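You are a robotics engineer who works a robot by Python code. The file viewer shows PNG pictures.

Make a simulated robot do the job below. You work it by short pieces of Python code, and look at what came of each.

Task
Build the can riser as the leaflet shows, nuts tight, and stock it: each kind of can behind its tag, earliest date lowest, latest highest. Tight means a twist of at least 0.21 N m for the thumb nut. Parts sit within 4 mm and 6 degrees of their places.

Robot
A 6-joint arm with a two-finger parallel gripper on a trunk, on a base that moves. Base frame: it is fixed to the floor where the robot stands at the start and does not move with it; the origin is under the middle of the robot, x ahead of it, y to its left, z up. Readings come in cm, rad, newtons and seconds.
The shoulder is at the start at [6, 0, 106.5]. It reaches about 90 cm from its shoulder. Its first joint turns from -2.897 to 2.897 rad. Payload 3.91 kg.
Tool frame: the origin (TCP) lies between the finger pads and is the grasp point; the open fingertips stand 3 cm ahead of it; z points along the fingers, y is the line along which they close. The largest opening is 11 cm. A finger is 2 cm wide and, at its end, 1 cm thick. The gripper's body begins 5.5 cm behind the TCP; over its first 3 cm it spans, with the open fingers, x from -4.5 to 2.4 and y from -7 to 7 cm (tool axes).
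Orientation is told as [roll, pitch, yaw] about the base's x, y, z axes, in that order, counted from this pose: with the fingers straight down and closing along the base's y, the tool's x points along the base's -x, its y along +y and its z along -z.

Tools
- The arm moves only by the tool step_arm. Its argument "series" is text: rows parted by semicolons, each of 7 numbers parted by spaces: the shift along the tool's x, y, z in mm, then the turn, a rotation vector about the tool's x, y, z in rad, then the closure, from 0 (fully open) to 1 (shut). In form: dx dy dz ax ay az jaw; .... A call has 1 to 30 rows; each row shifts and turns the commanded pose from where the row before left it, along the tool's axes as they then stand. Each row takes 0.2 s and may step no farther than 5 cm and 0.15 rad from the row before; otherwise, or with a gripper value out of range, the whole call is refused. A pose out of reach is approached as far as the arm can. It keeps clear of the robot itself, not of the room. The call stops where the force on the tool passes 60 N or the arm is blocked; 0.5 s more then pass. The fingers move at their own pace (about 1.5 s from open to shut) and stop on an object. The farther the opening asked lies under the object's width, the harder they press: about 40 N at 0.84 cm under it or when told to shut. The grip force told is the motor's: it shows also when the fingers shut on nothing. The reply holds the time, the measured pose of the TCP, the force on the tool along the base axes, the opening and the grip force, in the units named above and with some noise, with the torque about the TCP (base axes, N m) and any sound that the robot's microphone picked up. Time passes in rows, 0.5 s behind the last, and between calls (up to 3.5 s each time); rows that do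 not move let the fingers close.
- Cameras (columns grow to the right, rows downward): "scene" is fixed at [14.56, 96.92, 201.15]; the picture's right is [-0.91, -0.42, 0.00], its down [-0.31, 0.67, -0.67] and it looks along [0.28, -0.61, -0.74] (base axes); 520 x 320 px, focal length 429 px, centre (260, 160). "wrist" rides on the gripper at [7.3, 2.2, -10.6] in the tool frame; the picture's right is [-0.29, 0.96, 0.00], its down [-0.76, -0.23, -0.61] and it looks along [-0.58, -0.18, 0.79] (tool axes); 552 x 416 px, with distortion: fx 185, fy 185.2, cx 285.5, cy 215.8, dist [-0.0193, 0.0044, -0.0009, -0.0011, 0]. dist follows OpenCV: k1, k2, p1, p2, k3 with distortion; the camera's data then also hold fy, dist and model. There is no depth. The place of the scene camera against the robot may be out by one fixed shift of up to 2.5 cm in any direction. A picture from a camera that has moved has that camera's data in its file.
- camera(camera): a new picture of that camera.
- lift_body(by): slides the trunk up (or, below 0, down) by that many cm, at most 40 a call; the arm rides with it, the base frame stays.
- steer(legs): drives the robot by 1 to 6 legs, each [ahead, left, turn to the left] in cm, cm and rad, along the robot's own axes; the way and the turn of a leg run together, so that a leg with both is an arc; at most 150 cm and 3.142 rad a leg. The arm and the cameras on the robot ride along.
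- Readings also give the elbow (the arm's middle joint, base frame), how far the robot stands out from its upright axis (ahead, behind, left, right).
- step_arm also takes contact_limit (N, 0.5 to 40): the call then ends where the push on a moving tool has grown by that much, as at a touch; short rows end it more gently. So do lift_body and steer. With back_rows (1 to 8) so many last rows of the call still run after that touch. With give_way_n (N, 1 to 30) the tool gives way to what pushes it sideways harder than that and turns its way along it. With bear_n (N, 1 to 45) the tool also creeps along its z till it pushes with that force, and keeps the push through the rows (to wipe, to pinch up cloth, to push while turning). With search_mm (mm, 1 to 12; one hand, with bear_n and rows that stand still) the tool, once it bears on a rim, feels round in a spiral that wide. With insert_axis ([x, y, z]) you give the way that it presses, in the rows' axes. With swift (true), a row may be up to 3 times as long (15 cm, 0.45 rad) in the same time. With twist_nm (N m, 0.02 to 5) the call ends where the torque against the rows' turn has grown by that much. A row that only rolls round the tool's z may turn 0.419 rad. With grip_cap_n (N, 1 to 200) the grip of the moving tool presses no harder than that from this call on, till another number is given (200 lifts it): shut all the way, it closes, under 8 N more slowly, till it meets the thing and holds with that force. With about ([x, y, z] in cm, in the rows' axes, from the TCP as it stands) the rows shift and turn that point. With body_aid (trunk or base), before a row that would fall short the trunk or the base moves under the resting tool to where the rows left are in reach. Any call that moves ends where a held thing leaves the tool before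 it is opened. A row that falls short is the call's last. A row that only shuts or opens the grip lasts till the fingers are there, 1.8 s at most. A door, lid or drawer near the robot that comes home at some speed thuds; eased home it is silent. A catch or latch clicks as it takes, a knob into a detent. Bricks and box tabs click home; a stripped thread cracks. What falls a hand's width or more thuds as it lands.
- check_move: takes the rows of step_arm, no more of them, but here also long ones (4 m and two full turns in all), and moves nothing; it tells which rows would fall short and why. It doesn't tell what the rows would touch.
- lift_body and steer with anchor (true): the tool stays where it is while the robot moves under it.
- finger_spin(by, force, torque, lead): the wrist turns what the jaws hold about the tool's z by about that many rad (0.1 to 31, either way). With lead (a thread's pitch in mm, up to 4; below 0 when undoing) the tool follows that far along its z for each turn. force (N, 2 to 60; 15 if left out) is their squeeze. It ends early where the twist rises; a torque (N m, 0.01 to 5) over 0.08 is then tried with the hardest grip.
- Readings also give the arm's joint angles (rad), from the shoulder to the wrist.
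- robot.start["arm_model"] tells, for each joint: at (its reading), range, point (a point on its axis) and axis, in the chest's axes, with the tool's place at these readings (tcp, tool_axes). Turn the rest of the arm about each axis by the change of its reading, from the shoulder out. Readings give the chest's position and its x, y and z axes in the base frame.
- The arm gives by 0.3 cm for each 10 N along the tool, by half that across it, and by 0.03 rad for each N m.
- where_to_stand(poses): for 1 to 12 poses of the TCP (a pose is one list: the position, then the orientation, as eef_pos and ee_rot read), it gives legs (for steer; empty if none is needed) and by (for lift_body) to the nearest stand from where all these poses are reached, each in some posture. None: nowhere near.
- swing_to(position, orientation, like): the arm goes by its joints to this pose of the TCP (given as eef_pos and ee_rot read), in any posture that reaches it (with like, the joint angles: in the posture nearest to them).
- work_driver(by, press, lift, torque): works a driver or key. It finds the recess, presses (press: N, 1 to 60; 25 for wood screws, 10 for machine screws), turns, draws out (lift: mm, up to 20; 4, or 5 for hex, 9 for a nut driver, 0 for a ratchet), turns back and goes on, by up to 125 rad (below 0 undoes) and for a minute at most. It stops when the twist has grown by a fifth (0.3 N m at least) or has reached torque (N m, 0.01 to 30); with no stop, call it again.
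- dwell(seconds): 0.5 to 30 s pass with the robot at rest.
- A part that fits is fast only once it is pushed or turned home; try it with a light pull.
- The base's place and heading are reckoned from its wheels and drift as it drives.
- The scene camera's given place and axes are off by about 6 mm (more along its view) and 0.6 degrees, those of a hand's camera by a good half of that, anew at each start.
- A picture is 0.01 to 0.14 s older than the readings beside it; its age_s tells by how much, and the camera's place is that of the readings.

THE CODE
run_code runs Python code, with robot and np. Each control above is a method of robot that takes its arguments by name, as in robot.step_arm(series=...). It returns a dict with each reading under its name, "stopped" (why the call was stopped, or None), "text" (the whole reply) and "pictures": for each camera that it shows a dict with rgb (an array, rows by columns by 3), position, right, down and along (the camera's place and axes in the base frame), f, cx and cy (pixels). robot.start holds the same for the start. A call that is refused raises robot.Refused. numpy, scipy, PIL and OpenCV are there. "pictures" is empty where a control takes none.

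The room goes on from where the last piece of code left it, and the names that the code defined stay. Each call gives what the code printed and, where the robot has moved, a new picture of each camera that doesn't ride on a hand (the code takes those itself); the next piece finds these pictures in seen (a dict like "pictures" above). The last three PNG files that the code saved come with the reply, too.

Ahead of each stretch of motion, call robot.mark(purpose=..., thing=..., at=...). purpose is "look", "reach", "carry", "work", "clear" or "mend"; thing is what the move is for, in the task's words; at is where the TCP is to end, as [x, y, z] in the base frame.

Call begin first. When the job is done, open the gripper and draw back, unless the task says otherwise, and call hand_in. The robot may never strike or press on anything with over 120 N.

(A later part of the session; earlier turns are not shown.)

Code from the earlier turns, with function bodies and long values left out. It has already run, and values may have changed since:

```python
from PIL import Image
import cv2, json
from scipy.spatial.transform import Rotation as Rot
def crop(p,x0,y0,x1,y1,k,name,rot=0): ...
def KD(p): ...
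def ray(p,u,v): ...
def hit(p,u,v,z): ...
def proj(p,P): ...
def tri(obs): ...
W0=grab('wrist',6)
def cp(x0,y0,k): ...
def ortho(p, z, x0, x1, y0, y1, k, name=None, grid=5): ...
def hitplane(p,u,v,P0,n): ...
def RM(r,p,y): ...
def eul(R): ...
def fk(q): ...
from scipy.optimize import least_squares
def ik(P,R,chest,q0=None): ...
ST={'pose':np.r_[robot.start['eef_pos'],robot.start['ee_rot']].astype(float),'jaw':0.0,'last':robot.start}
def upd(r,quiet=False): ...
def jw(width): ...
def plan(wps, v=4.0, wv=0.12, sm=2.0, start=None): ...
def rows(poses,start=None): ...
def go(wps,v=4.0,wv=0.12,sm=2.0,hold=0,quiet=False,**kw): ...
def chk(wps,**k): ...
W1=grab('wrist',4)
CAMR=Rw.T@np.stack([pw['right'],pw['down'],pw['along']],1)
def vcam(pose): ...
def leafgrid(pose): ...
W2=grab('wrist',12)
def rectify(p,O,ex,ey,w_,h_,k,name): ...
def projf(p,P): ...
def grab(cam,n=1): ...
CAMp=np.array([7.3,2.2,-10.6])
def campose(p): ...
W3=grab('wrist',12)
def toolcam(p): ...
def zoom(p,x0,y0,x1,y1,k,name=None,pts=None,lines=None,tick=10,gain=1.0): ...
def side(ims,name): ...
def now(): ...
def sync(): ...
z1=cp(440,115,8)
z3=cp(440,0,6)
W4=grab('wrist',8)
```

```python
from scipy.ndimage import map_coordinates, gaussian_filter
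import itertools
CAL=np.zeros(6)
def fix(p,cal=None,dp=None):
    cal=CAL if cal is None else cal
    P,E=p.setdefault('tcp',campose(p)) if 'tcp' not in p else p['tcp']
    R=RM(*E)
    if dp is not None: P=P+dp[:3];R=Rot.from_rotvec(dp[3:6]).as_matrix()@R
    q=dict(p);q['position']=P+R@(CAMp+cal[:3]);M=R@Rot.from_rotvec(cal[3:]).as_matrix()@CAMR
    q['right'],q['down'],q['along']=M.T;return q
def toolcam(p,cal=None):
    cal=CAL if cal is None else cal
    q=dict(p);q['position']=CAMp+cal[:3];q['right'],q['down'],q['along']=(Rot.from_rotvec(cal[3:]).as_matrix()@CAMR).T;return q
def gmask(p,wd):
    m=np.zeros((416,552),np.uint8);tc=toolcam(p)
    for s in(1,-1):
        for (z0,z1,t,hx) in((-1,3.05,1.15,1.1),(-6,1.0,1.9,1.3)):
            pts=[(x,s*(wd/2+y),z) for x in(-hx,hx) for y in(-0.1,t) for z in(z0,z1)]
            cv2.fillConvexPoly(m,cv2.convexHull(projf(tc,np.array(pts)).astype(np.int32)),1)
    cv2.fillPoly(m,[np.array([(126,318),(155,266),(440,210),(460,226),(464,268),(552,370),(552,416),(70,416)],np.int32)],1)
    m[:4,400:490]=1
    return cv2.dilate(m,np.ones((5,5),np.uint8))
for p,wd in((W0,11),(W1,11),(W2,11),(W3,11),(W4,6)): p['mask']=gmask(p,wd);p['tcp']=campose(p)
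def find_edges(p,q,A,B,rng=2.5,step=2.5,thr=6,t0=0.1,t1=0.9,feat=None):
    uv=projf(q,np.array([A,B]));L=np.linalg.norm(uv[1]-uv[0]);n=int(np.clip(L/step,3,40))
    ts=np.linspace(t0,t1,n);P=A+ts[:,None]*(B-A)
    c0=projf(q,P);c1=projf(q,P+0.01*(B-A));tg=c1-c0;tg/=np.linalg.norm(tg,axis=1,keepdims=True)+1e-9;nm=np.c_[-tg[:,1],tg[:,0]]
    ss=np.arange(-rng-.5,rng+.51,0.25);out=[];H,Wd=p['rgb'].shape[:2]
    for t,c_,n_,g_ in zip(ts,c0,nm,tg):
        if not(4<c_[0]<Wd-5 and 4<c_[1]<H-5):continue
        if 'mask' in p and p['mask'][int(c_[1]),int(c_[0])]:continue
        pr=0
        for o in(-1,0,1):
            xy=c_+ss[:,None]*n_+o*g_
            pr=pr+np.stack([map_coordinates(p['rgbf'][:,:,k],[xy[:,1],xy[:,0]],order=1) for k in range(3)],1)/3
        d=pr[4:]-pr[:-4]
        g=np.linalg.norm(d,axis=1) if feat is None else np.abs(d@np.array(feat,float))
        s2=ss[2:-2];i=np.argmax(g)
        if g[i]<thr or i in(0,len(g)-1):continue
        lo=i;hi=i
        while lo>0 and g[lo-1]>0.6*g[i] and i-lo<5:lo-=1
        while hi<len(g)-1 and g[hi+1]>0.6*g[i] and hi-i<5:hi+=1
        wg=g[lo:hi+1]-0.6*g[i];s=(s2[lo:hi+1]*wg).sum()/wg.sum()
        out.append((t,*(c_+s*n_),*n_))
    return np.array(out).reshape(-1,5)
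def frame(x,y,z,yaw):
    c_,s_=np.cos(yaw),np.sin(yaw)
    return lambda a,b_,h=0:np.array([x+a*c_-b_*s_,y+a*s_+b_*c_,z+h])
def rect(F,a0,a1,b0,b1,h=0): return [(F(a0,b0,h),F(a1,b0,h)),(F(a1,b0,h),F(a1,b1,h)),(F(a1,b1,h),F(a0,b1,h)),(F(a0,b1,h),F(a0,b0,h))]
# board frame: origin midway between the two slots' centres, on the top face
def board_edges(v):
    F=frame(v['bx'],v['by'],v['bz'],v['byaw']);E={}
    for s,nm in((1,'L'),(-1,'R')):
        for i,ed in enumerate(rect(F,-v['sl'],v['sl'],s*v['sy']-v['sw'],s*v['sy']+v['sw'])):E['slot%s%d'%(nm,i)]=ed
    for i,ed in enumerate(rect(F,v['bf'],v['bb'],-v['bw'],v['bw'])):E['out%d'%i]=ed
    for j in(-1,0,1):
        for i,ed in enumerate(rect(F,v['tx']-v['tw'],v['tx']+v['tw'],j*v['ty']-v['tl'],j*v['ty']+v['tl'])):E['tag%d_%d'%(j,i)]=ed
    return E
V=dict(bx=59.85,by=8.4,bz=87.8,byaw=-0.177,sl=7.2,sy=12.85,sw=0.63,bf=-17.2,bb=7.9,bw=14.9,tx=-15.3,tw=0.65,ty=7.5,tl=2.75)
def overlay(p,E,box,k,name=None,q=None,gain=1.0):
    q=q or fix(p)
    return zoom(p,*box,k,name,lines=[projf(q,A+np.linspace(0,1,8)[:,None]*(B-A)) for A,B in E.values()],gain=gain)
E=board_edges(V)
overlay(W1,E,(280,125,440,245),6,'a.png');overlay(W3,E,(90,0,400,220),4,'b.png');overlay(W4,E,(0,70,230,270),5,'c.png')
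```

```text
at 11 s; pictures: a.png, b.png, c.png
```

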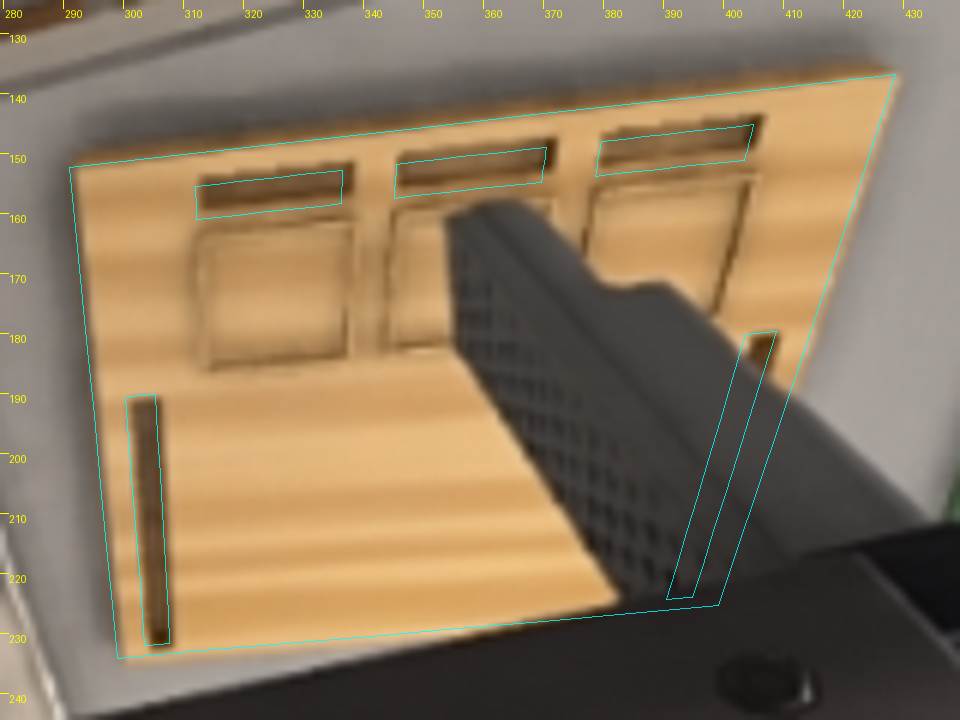

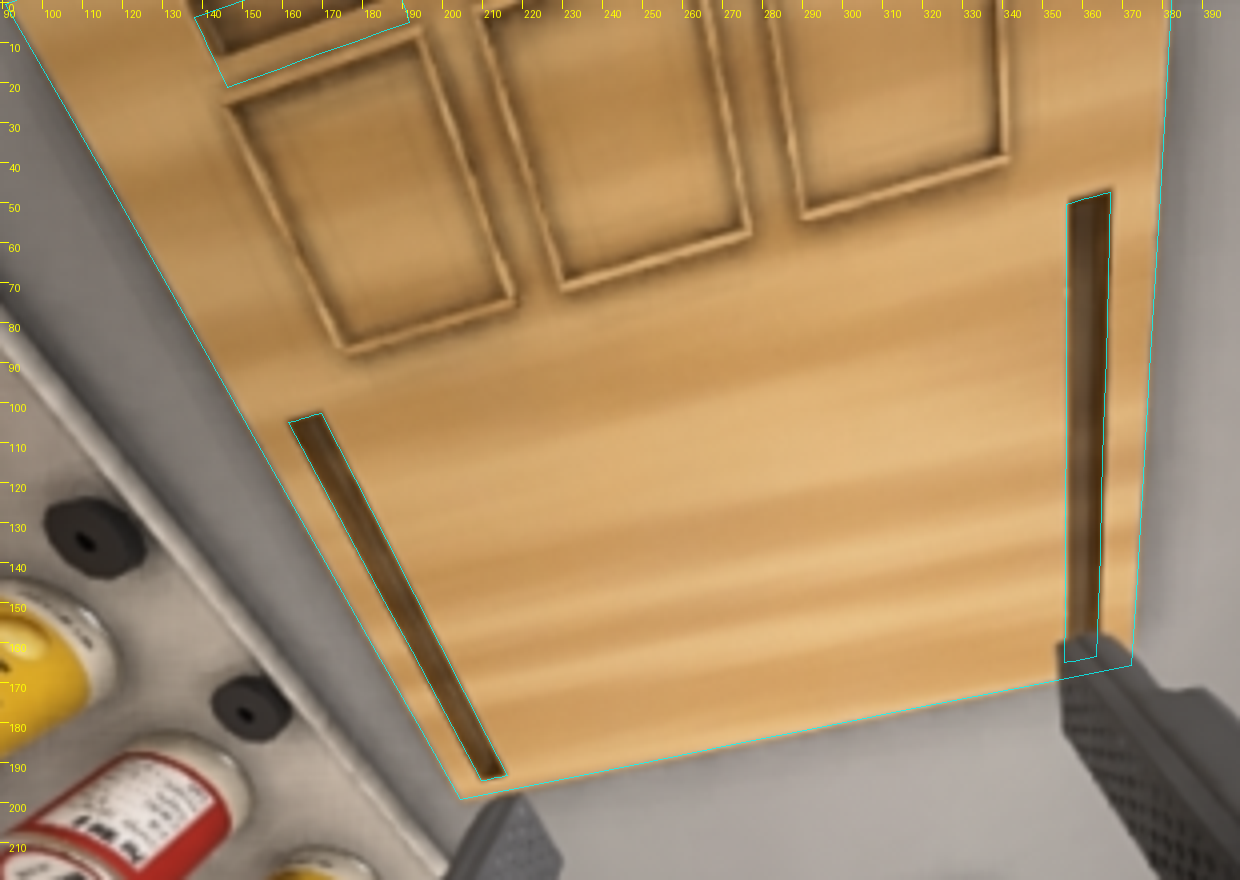

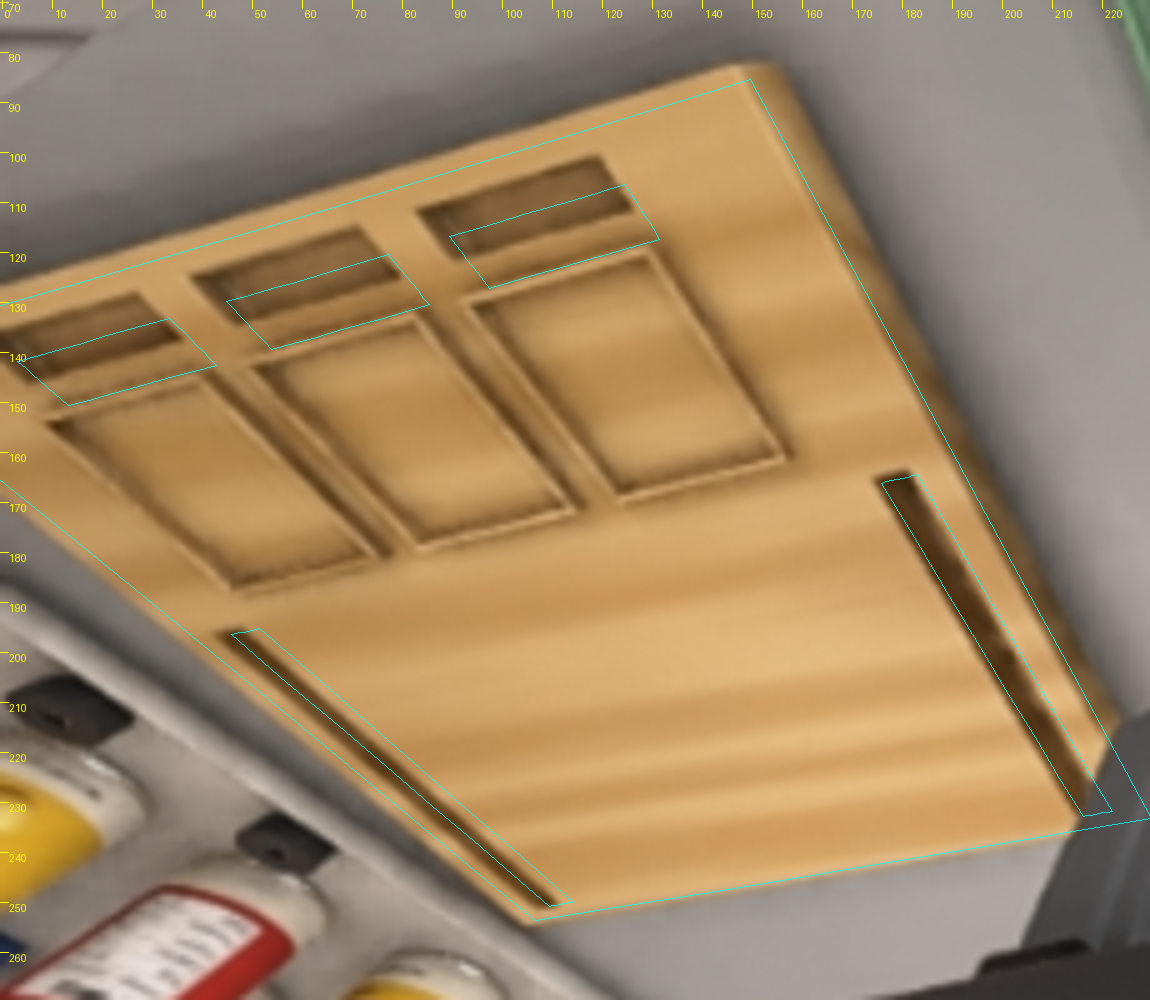

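```python
CK=['c0','c1','c2','c3','c4','c5']
def calof(v): return np.array([v[k] for k in CK])
def collect(specs,v,rng):
    # specs: (img, modelfn, filterfn)
    O=[]
    for p,fn,flt in specs:
        q=fix(p,calof(v));E=fn(v)
        for nm,(A,B) in E.items():
            if flt and not flt(nm):continue
            s=find_edges(p,q,A,B,rng)
            if len(s):O.append((p,fn,nm,s))
    return O
def solve(v,free,O,PO=(),pri={},verbose=True,sig=0.5):
    keys=list(free)
    def res(x,parts=False):
        u=dict(v);u.update(zip(keys,x));cal=calof(u);cams={};mods={};R=[]
        def cam(p):
            if id(p) not in cams:
                dp=np.array([u.get(p.get('name','')+k,0) for k in('_x','_y','_z','_a','_b','_c')])
                cams[id(p)]=fix(p,cal,dp)
            return cams[id(p)]
        for p,fn,nm,s in O:
            if fn not in mods:mods[fn]=fn(u)
            A,B=mods[fn][nm];uv=projf(cam(p),A+s[:,:1]*(B-A))
            R.append(((uv-s[:,1:3])*s[:,3:5]).sum(1)/sig/np.sqrt(max(1,len(s)/4)))
        for p,fn,uv,sg in PO:
            q=toolcam(W3,cal) if p is None else cam(p)
            R.append((projf(q,fn(u))[0]-np.array(uv))/sg)
        if parts:return R
        R.append(np.array([(u[k]-m)/sd for k,(m,sd) in pri.items() if k in keys]))
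        return np.concatenate(R)
    s=least_squares(res,[v[k] for k in keys],loss='soft_l1',x_scale='jac')
    u=dict(v);u.update(zip(keys,s.x))
    if verbose:
        sd=np.sqrt(np.diag(np.linalg.pinv(s.jac.T@s.jac)))
        print('  '.join('%s=%.4g(%.2g)'%(k,u[k],e_) for k,e_ in zip(keys,sd)));print('rms',np.sqrt(np.mean(s.fun**2)),len(s.fun))
    u['_parts']=res(s.x,True)
    return u
for i,p in enumerate((W0,W1,W2,W3,W4)):p['name']='W%d'%i
V.update({k:0. for k in CK});V.update(tx=-16.05,fx=0.95,fz=2.95,bf=-17.5)
PRI={k:(0,0.3) for k in CK[:3]};PRI.update({k:(0,0.006) for k in CK[3:]});PRI.update(fx=(1.0,0.07),fz=(3.0,0.15))
z4=cp(200,0,5)
FO=[(None,lambda u:np.array([u['fx'],-5.51,u['fz']]),(219.5,198.3),.5),(None,lambda u:np.array([-u['fx'],-5.51,u['fz']]),(230.4,214.5),.5),
    (None,lambda u:np.array([u['fx'],5.51,u['fz']]),(353.8,160.4),.5),(None,lambda u:np.array([-u['fx'],5.51,u['fz']]),(355.2,182.6),.5),
    (None,lambda u:np.array([u['fx'],-2.985,u['fz']]),z4(237,953),.7),(None,lambda u:np.array([-u['fx'],-2.985,u['fz']]),z4(284,1047),.7),(None,lambda u:np.array([u['fx'],2.985,u['fz']]),z4(606,848),.7)]
PO=list(FO)
def addpt(nm,obs,sg=0.6):
    X,_=tri([(fix(p),*uv) for p,uv in obs]);V.update({nm+'x':X[0],nm+'y':X[1],nm+'z':X[2]})
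    for p,uv in obs: PO.append((p,lambda u,nm=nm:np.array([u[nm+'x'],u[nm+'y'],u[nm+'z']]),uv,sg))
    return [nm+'x',nm+'y',nm+'z']
PK=[]
PK+=addpt('h1n',[(W1,z1(756,112)),(W4,z4(645,198))],.4)
PK+=addpt('h1f',[(W1,z1(311,857)),(W3,z3(509,860))],.4)
PK+=addpt('h2f',[(W1,z1(548,877)),(W4,z4(989,1094))],.4)
PK+=addpt('fl',[(W1,z1(292,885)),(W3,z3(526,808)),(W4,z4(551,1146))],1)
PK+=addpt('nh',[(W1,z1(624,695)),(W4,z4(477,928))],1)
PK+=addpt('nl',[(W1,z1(617,345)),(W4,z4(372,487))],1)
PK+=addpt('c1',[(W1,z1(662,64)),(W4,z4(493,145))],.7)
BK=['bx','by','bz','byaw','sl','sy','sw','bf','bb','bw','tx','tw','ty','tl']
noout=lambda n:not n.startswith('out')
specs=[(W1,board_edges,lambda n:n!='out3'),(W3,board_edges,None),(W4,board_edges,lambda n:n!='out2')]
for rng in(4,2.5,1.5):
    O=collect(specs,V,rng);V=solve(V,BK+CK+['fx','fz']+PK,O,PO,PRI,verbose=rng==1.5)
CAL=calof(V)
print([np.round(r_,1) for r_ in V['_parts'][len(O):]])
E=board_edges(V)
overlay(W1,E,(280,125,440,245),6,'a.png');overlay(W3,E,(90,0,400,220),4,'b.png');overlay(W4,E,(0,70,230,270),5,'c.png')
```

```text
bx=59.54(0.064)  by=8.536(0.033)  bz=87.82(0.16)  byaw=-0.176(0.00088)  sl=7.064(0.044)  sy=12.76(0.017)  sw=0.6392(0.015)  bf=-17.24(0.048)  bb=7.941(0.056)  bw=14.71(0.024)  tx=-15.74(0.041)  tw=0.6499(0.0092)  ty=7.391(0.018)  tl=2.858(0.015)  c0=-0.1701(0.04)  c1=-0.1014(0.024)  c2=0.2431(0.16)  c3=-0.003141(0.00075)  c4=0.009306(0.0014)  c5=-0.001272(0.00057)  fx=0.9523(0.025)  fz=2.952(0.15)  h1nx=49.81(0.052)  h1ny=47.34(0.061)  h1nz=87.6(0.2)  h1fx=75.91(0.36)  h1fy=44.83(0.48)  h1fz=86.7(0.47)  h2fx=78.9(0.19)  h2fy=53.15(0.12)  h2fz=87.51(0.24)  flx=70.1(0.14)  fly=37.97(0.14)  flz=93.06(0.23)  nhx=59.73(0.14)  nhy=39.21(0.097)  nhz=97.86(0.24)  nlx=52.13(0.095)  nly=40.07(0.095)  nlz=93.34(0.26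)  c1x=47.77(0.068)  c1y=44.58(0.083)  c1z=87.44(0.24)
rms 0.30523914816713205 810
[array([ 0.5, -1.7]), array([-0.5,  0.8]), array([-0.3,  0.3]), array([0.6, 0.6]), array([ 0.8, -0.5]), array([-0., -1.]), array([-1.1,  1. ]), array([-0.2,  0.6]), array([ 0.1, -0.3]), array([-1.3, -0.4]), array([0.4, 0.1]), array([0. , 0.5]), array([-0. , -0.3]), array([-0.3,  1. ]), array([ 0.1, -0. ]), array([-0. , -0.5]), array([-0.1,  1.3]), array([-0. , -0.4]), array([-0.2,  0.9]), array([ 0. , -0.4]), array([ 0., -0.]), array([-0.,  0.])]
at 11 s; pictures: a.png, b.png, c.png
```

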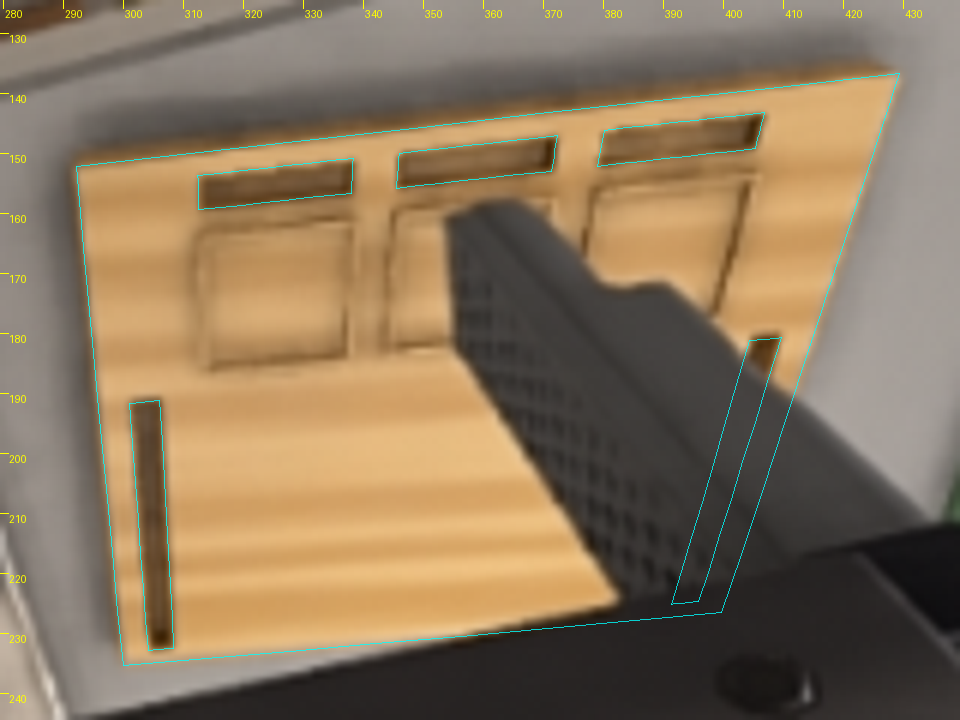

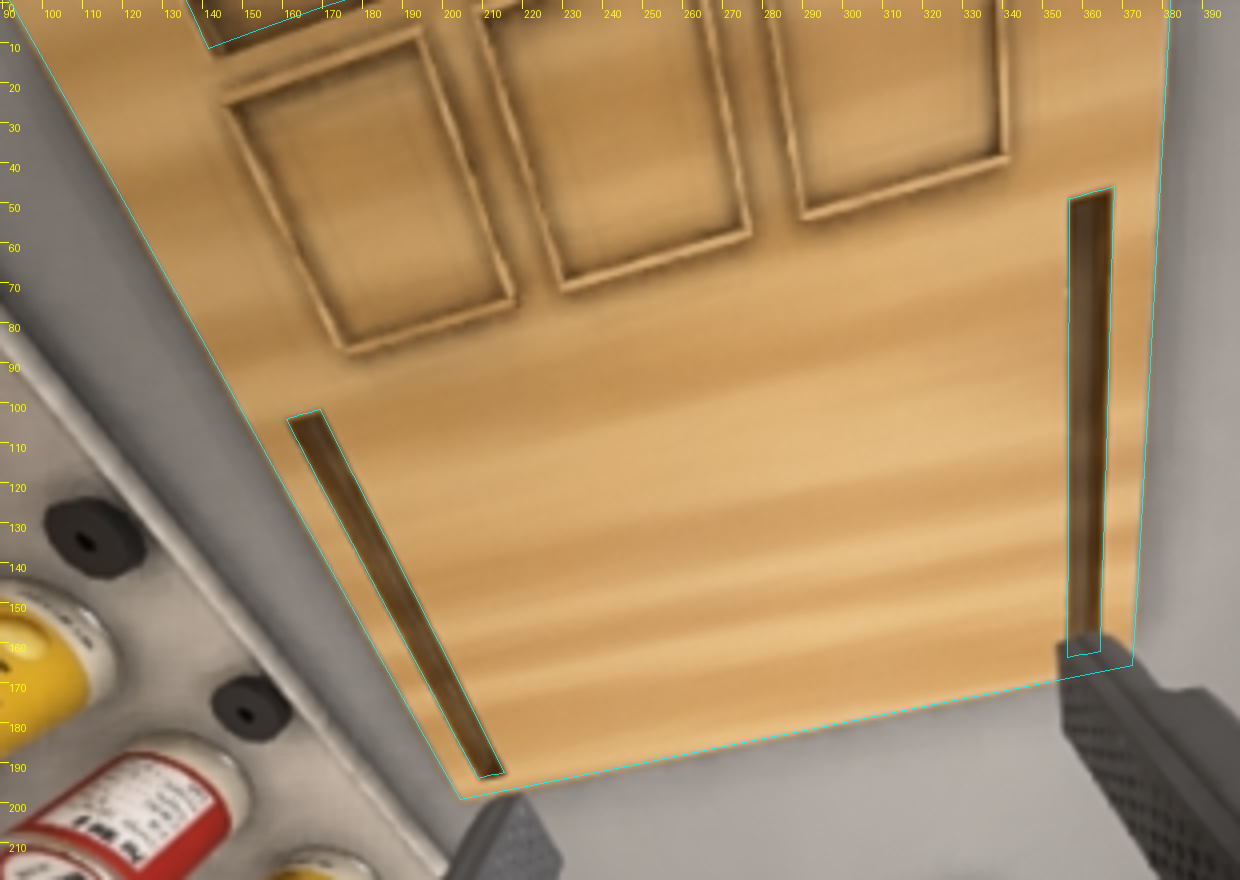

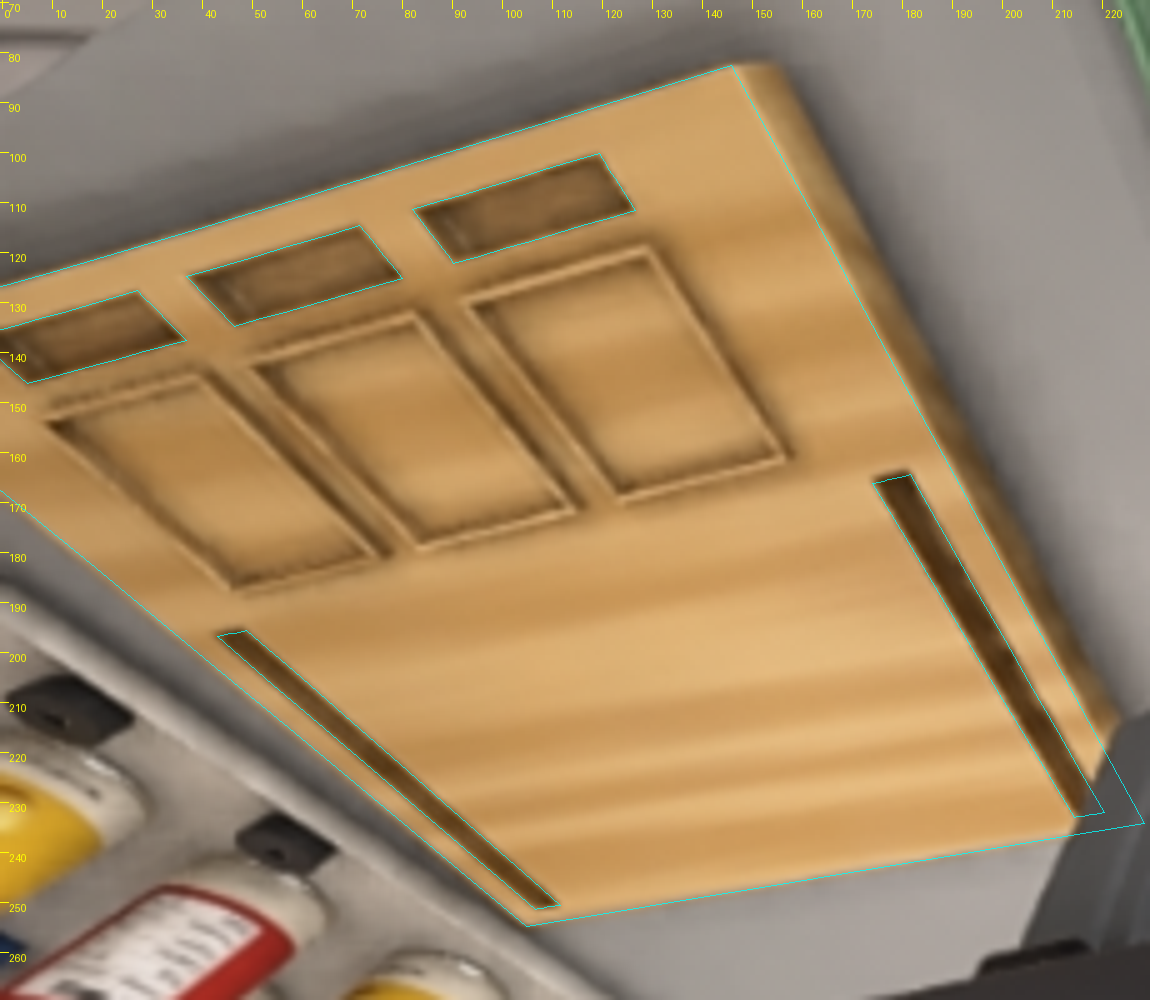

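```python
def panel_model(F,v,pre):
    l,t,h1,h2,s=v['pl'],v['pt'],v['ph1'],v['ph2'],v['ps'];E={}
    prof=[(-l,0),(-l,h1),(s,h1),(s,h2),(l,h2),(l,0)];nms=['front','lo','riser','hi','back','bot']
    for sg,sn in((1,'P'),(-1,'M')):
        for i,nm in enumerate(nms):
            a_,b_=prof[i],prof[(i+1)%6];E[pre+nm+sn]=(F(a_[0],sg*t,a_[1]),F(b_[0],sg*t,b_[1]))
    for i,(x,h) in enumerate(prof):E[pre+'x%d'%i]=(F(x,-t,h),F(x,t,h))
    return E
def panels(v):
    E=panel_model(frame(v['nx'],v['ny'],v['pz'],v['nyaw']),v,'n');E.update(panel_model(frame(v['fax'],v['fay'],v['pz'],v['fyaw']),v,'f'));return E
V.update(nx=55.8,ny=39.65,nyaw=-0.11,fax=73.65,fay=37.55,fyaw=-0.11,pz=86.1,pl=6.95,pt=0.55,ph1=5.3,ph2=10.0,ps=0.3)
E=panels(V)
overlay(W1,E,(440,115,552,270),6,'a.png',gain=1.3);overlay(W3,E,(440,0,552,230),5,'b.png',gain=1.3);overlay(W4,E,(240,40,340,250),6,'c.png',gain=1.3)
side([Image.open(x) for x in('a.png','b.png','c.png')],'d.png')
import os
for x in('a.png','b.png','c.png'):os.remove(x)
```

```text
at 11 s; pictures: d.png
```

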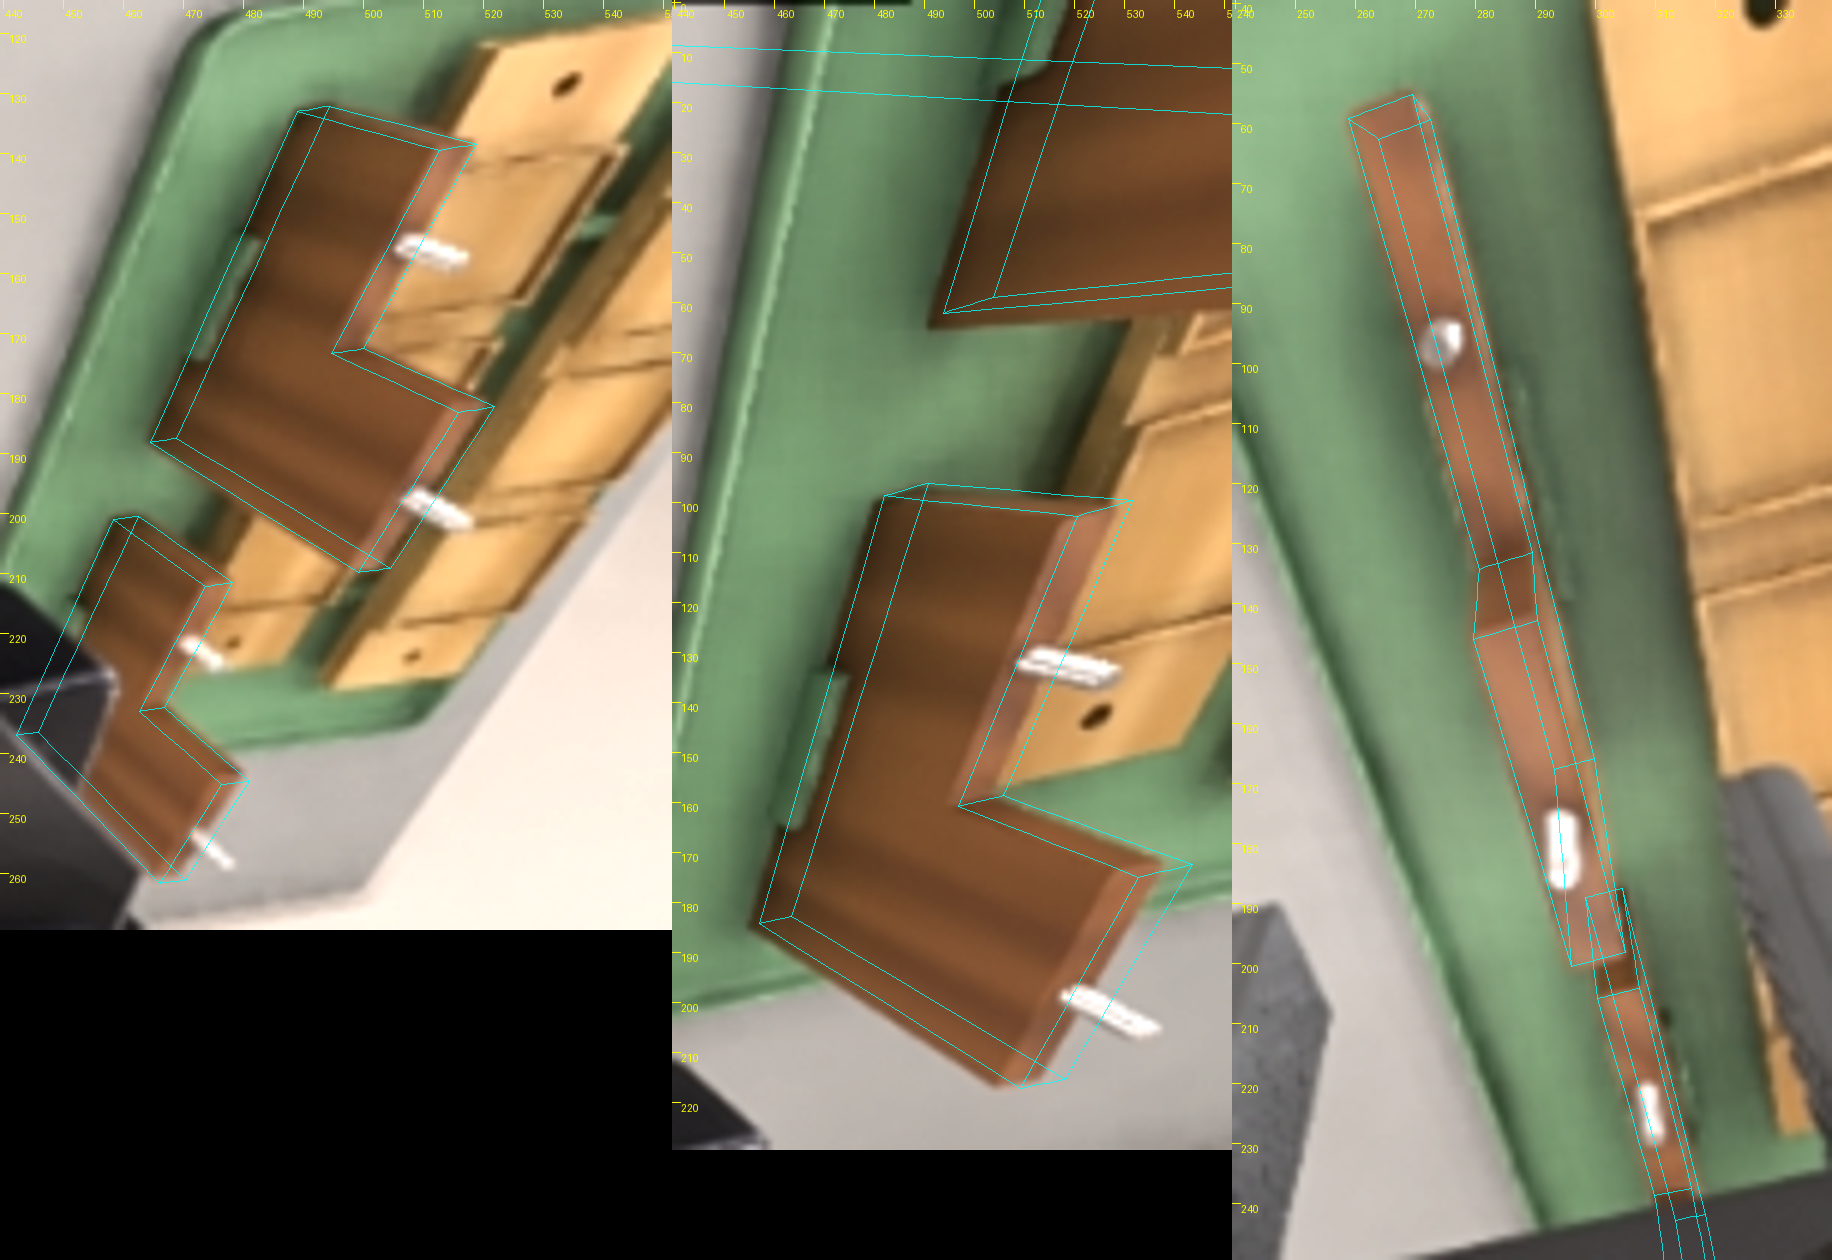

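```python
def among(*names):
    S=set(' '.join(names).split());return lambda n:n in S
sp_pan=[(W1,panels,among('nfrontP nloP nriserP nhiP nx4 nbackM nbotM nx0 nloM nhiM','ffrontP floP friserP fhiP fx4 fx0')),
        (W3,panels,among('nbackM nbotM','ffrontP floP friserP fhiP fx4 fx0 fbackM fbotM floM fhiM')),
        (W4,panels,among('nx1 nloM nriserM nhiM nx4 nx3 nbotP','floM fx1'))]
PNK=['nx','ny','nyaw','fax','fay','fyaw','pz','pl','pt','ph1','ph2','ps']
V.update(ph2=9.7,pz=86.0)
for rng in(4,2.5,1.5):
    O=collect(specs,V,1.5)+collect(sp_pan,V,rng);V=solve(V,PNK+BK+CK+['fx','fz']+PK,O,PO,PRI,verbose=rng==1.5)
CAL=calof(V)
E=panels(V)
side([overlay(W1,E,(440,115,552,270),6,gain=1.3),overlay(W3,E,(440,0,552,230),5,gain=1.3),overlay(W4,E,(240,40,340,250),6,gain=1.3)],'d.png')
```

```text
nx=55.9(0.04)  ny=39.61(0.03)  nyaw=-0.1178(0.0038)  fax=73.86(0.046)  fay=37.41(0.035)  fyaw=-0.1141(0.0046)  pz=85.82(0.16)  pl=7.14(0.017)  pt=0.573(0.012)  ph1=5.354(0.04)  ph2=9.819(0.041)  ps=0.1756(0.027)  bx=59.47(0.058)  by=8.523(0.032)  bz=87.82(0.16)  byaw=-0.1763(0.00085)  sl=7.03(0.043)  sy=12.77(0.016)  sw=0.6392(0.015)  bf=-17.25(0.049)  bb=7.954(0.057)  bw=14.72(0.023)  tx=-15.74(0.042)  tw=0.6522(0.0093)  ty=7.388(0.018)  tl=2.856(0.015)  c0=-0.1938(0.037)  c1=-0.08643(0.024)  c2=0.2262(0.16)  c3=-0.002722(0.00068)  c4=0.01142(0.00095)  c5=-7.296e-05(0.00044)  fx=0.9518(0.025)  fz=2.954(0.15)  h1nx=49.79(0.049)  h1ny=47.37(0.059)  h1nz=87.49(0.2)  h1fx=75.94(0.32)  h1fy=44.86(0.43)  h1fz=86.61(0.43)  h2fx=79.01(0.18)  h2fy=53.18(0.12)  h2fz=87.33(0.23)  flx=70.1(0.14)  fly=37.95(0.14)  flz=93.02(0.22)  nhx=59.75(0.14)  nhy=39.19(0.098)  nhz=97.77(0.24)  nlx=52.11(0.093)  nly=40.07(0.095)  nlz=93.25(0.26)  c1x=47.73(0.068)  c1y=44.6(0.084)  c1z=87.35(0.24)
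rms 0.38050232172714454 1233
at 11 s; pictures: d.png
```

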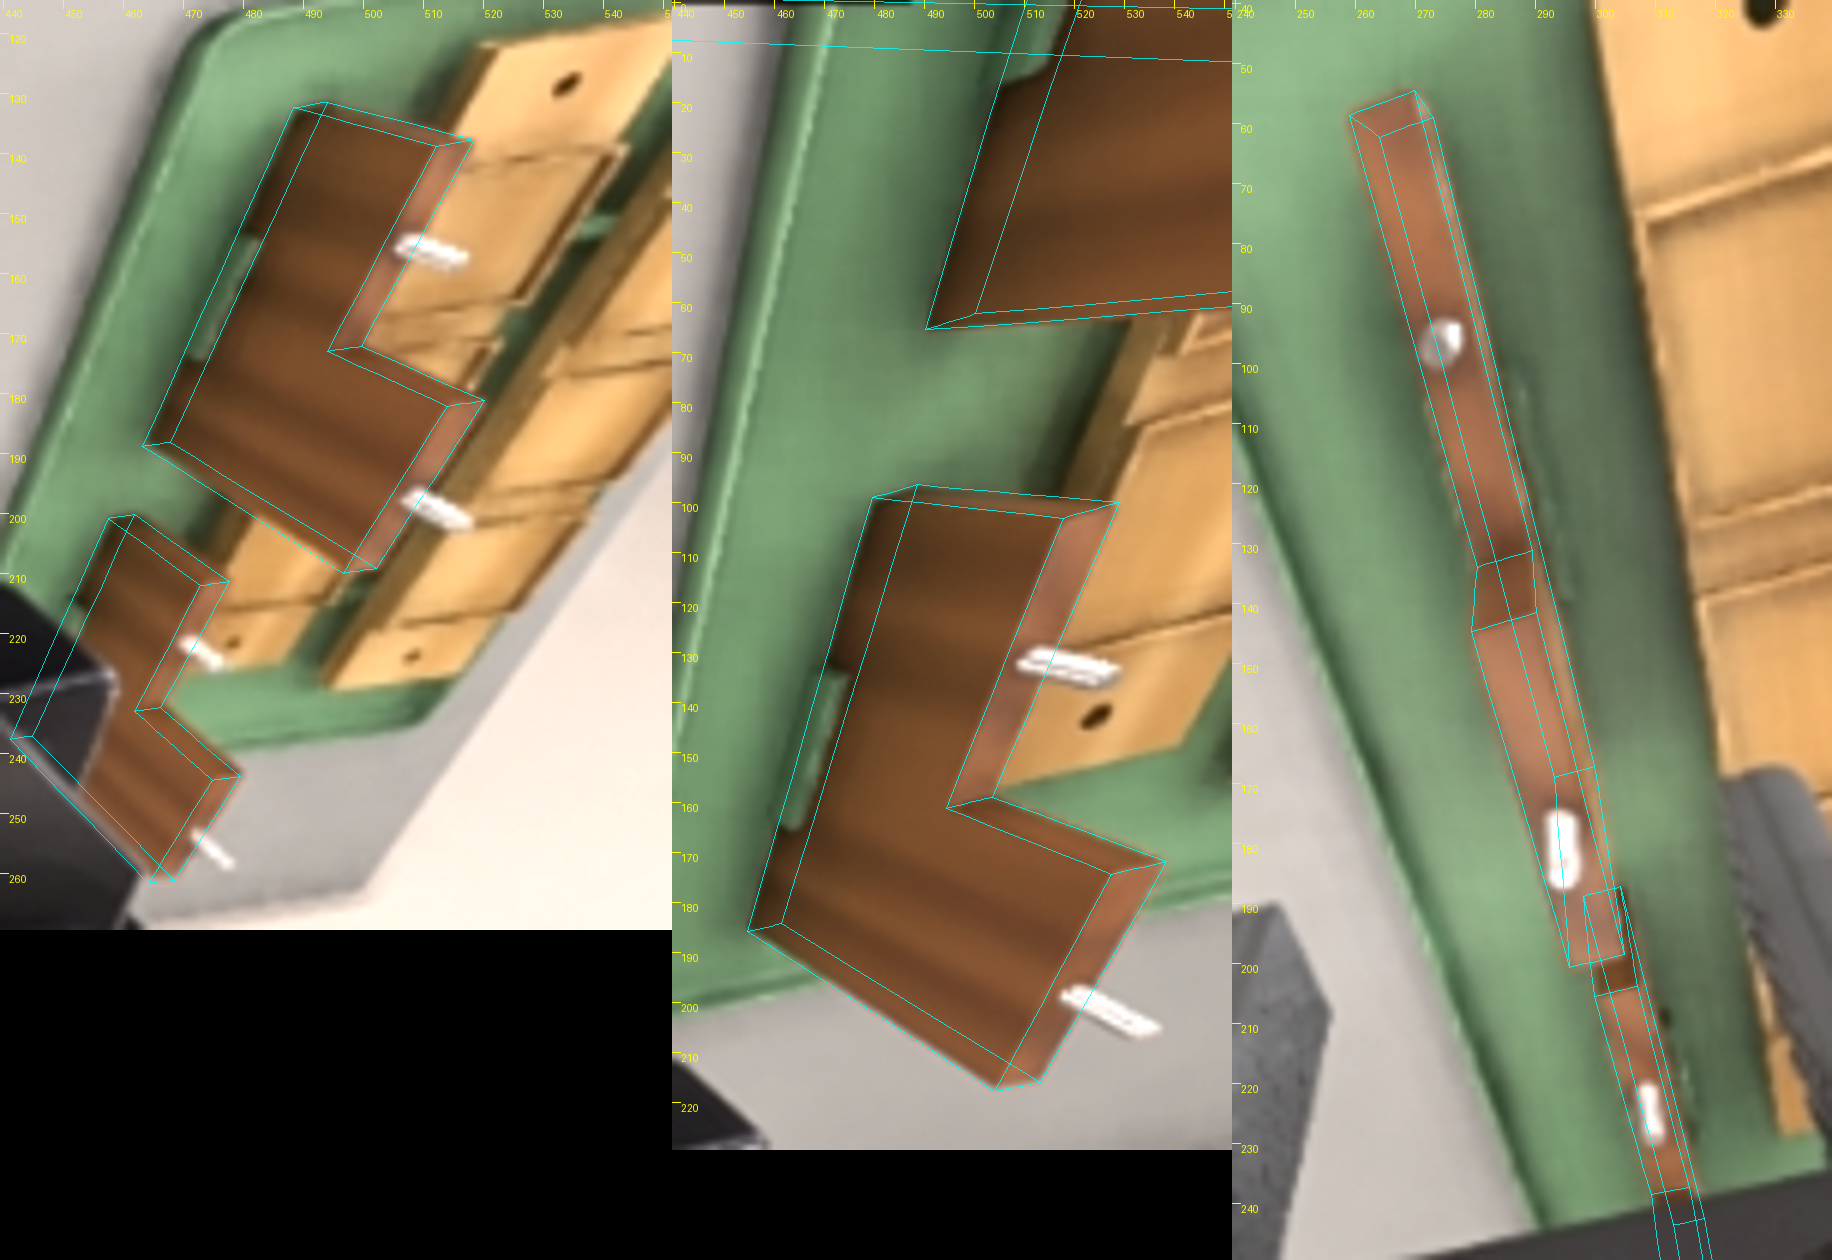

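```python
sync()
Fn=frame(V['nx'],V['ny'],V['pz'],V['nyaw']);G=Fn(1.8,0,8.3);print(G)
robot.mark(purpose='reach',thing='side panel',at=list(G))
go([(G[0],G[1],100,0,0,V['nyaw'],jw(4)),(*G,0,0,V['nyaw'],jw(3.2),2.5)],v=3.5)
W5=grab('wrist',4);print(campose(W5))
overlay(W5,{k:x for k,x in panels(V).items() if k[0]=='n'},(200,0,400,250),4,'a.png',gain=1.2)
```

```text
[57.686 39.401 94.123]
t 12.3 pos [57.7, 39.35, 94.17] rot [-0.002, -0.006, -0.116] F [0.3, -0.7, -0.5] T [0.02, -0.03, 0.02] w 3.2 gf 0.0 stop None
   > joints allow a turn about the tool's z of: [2.443, -3.491]
(array([57.649, 39.442, 94.003]), array([-0.004, -0.002, -0.116]))
at 12 s; pictures: scene, a.png
```

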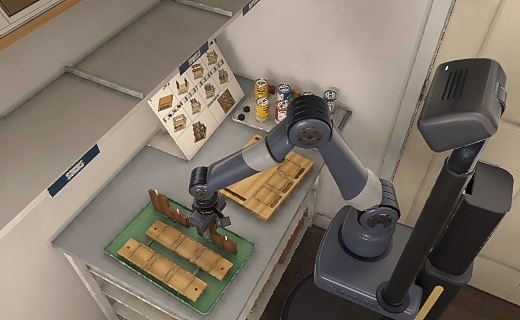

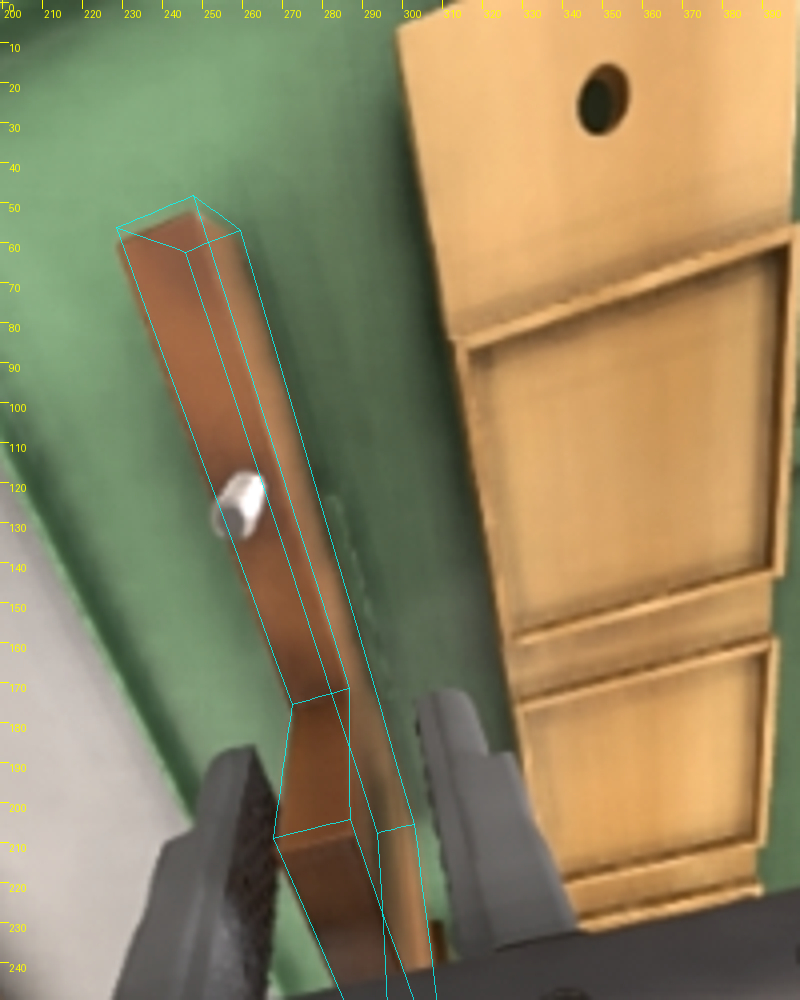

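```python
W5['mask']=gmask(W5,3.2);W5['tcp']=campose(W5);W5['name']='W5'
def grip(j,hold=1,**kw):
    r=robot.step_arm(series='; '.join(['0 0 0 0 0 0 %.4f'%j]*hold),**kw);ST['jaw']=j;return upd(r)
grip(1.0,2)
W6=grab('wrist',6);W6['mask']=gmask(W6,1.15);W6['tcp']=campose(W6);print(W6['tcp'])
sp_pan.append((W5,panels,among('nx1 nloM nriserM nx3 nbotP nfrontP')))
for k in('_x','_y','_z','_a','_b','_c'):
    for n_ in('W1','W3','W4','W5'):
        V[n_+k]=0.;PRI[n_+k]=(0,0.04 if k in('_x','_y','_z') else 0.001)
DK=[n_+k for n_ in('W1','W3','W4','W5') for k in('_x','_y','_z','_a','_b','_c')]
for rng in(5,2.5,1.5):
    O=collect(specs,V,1.5)+collect(sp_pan[:3],V,1.5)+collect(sp_pan[3:],V,rng);V=solve(V,PNK+BK+CK+['fx','fz']+PK+DK,O,PO,PRI,verbose=rng==1.5)
CAL=calof(V)
En={k:x for k,x in panels(V).items() if k[0]=='n'}
side([overlay(W5,En,(200,0,400,250),4,gain=1.2),overlay(W6,En,(200,0,400,250),4,gain=1.2)],'a.png')
```

```text
t 13.2 pos [57.71, 39.3, 94.2] rot [-0.004, -0.006, -0.116] F [-0.2, -0.3, 0.2] T [-0.01, -0.02, -0.02] w 1.15 gf 40.4 stop None
   > mean force: [0.01, 0.15, 0.11]
   > joints allow a turn about the tool's z of: [2.443, -3.491]
(array([57.661, 39.38 , 94.04 ]), array([-0.006, -0.001, -0.116]))
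nx=56(0.055)  ny=39.58(0.041)  nyaw=-0.1165(0.0031)  fax=73.94(0.078)  fay=37.54(0.059)  fyaw=-0.1058(0.0049)  pz=86.04(0.18)  pl=7.101(0.02)  pt=0.5631(0.0091)  ph1=5.304(0.041)  ph2=9.798(0.044)  ps=0.1654(0.024)  bx=59.67(0.074)  by=8.574(0.048)  bz=87.79(0.17)  byaw=-0.1764(0.0017)  sl=7.106(0.044)  sy=12.78(0.024)  sw=0.6397(0.015)  bf=-17.22(0.052)  bb=7.958(0.057)  bw=14.73(0.03)  tx=-15.73(0.046)  tw=0.6397(0.0099)  ty=7.38(0.021)  tl=2.856(0.016)  c0=-0.1179(0.04)  c1=-0.1263(0.031)  c2=0.2743(0.16)  c3=-0.004996(0.0014)  c4=0.004826(0.0016)  c5=-0.0009237(0.0017)  fx=0.9514(0.024)  fz=2.945(0.16)  h1nx=49.96(0.068)  h1ny=47.31(0.073)  h1nz=87.66(0.21)  h1fx=75.65(0.34)  h1fy=44.44(0.43)  h1fz=87.33(0.43)  h2fx=79.09(0.21)  h2fy=53.15(0.14)  h2fz=87.6(0.25)  flx=70.11(0.15)  fly=37.96(0.14)  flz=93.25(0.23)  nhx=59.81(0.14)  nhy=39.19(0.1)  nhz=97.9(0.24)  nlx=52.24(0.1)  nly=40.06(0.1)  nlz=93.37(0.26)  c1x=47.92(0.081)  c1y=44.56(0.092)  c1z=87.49(0.25)  W1_x=-0.007836(0.038)  W1_y=-0.00847(0.039)  W1_z=-0.04877(0.066)  W1_a=-0.001032(0.0013)  W1_b=0.0006231(0.0011)  W1_c=-0.001293(0.0011)  W3_x=-0.006729(0.034)  W3_y=0.007934(0.035)  W3_z=0.05094(0.044)  W3_a=0.001501(0.0015)  W3_b=-0.0005617(0.0011)  W3_c=0.0009959(0.0011)  W4_x=0.06408(0.043)  W4_y=-0.02241(0.034)  W4_z=0.005872(0.034)  W4_a=-0.0003728(0.00097)  W4_b=1.786e-05(0.00093)  W4_c=0.0004009(0.00089)  W5_x=-0.02249(0.041)  W5_y=0.02318(0.036)  W5_z=-0.006424(0.035)  W5_a=0.0002321(0.001)  W5_b=-2.903e-06(0.00099)  W5_c=-0.000109(0.00099)
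rms 0.3848559094273083 1354
at 13 s; pictures: scene, a.png
```

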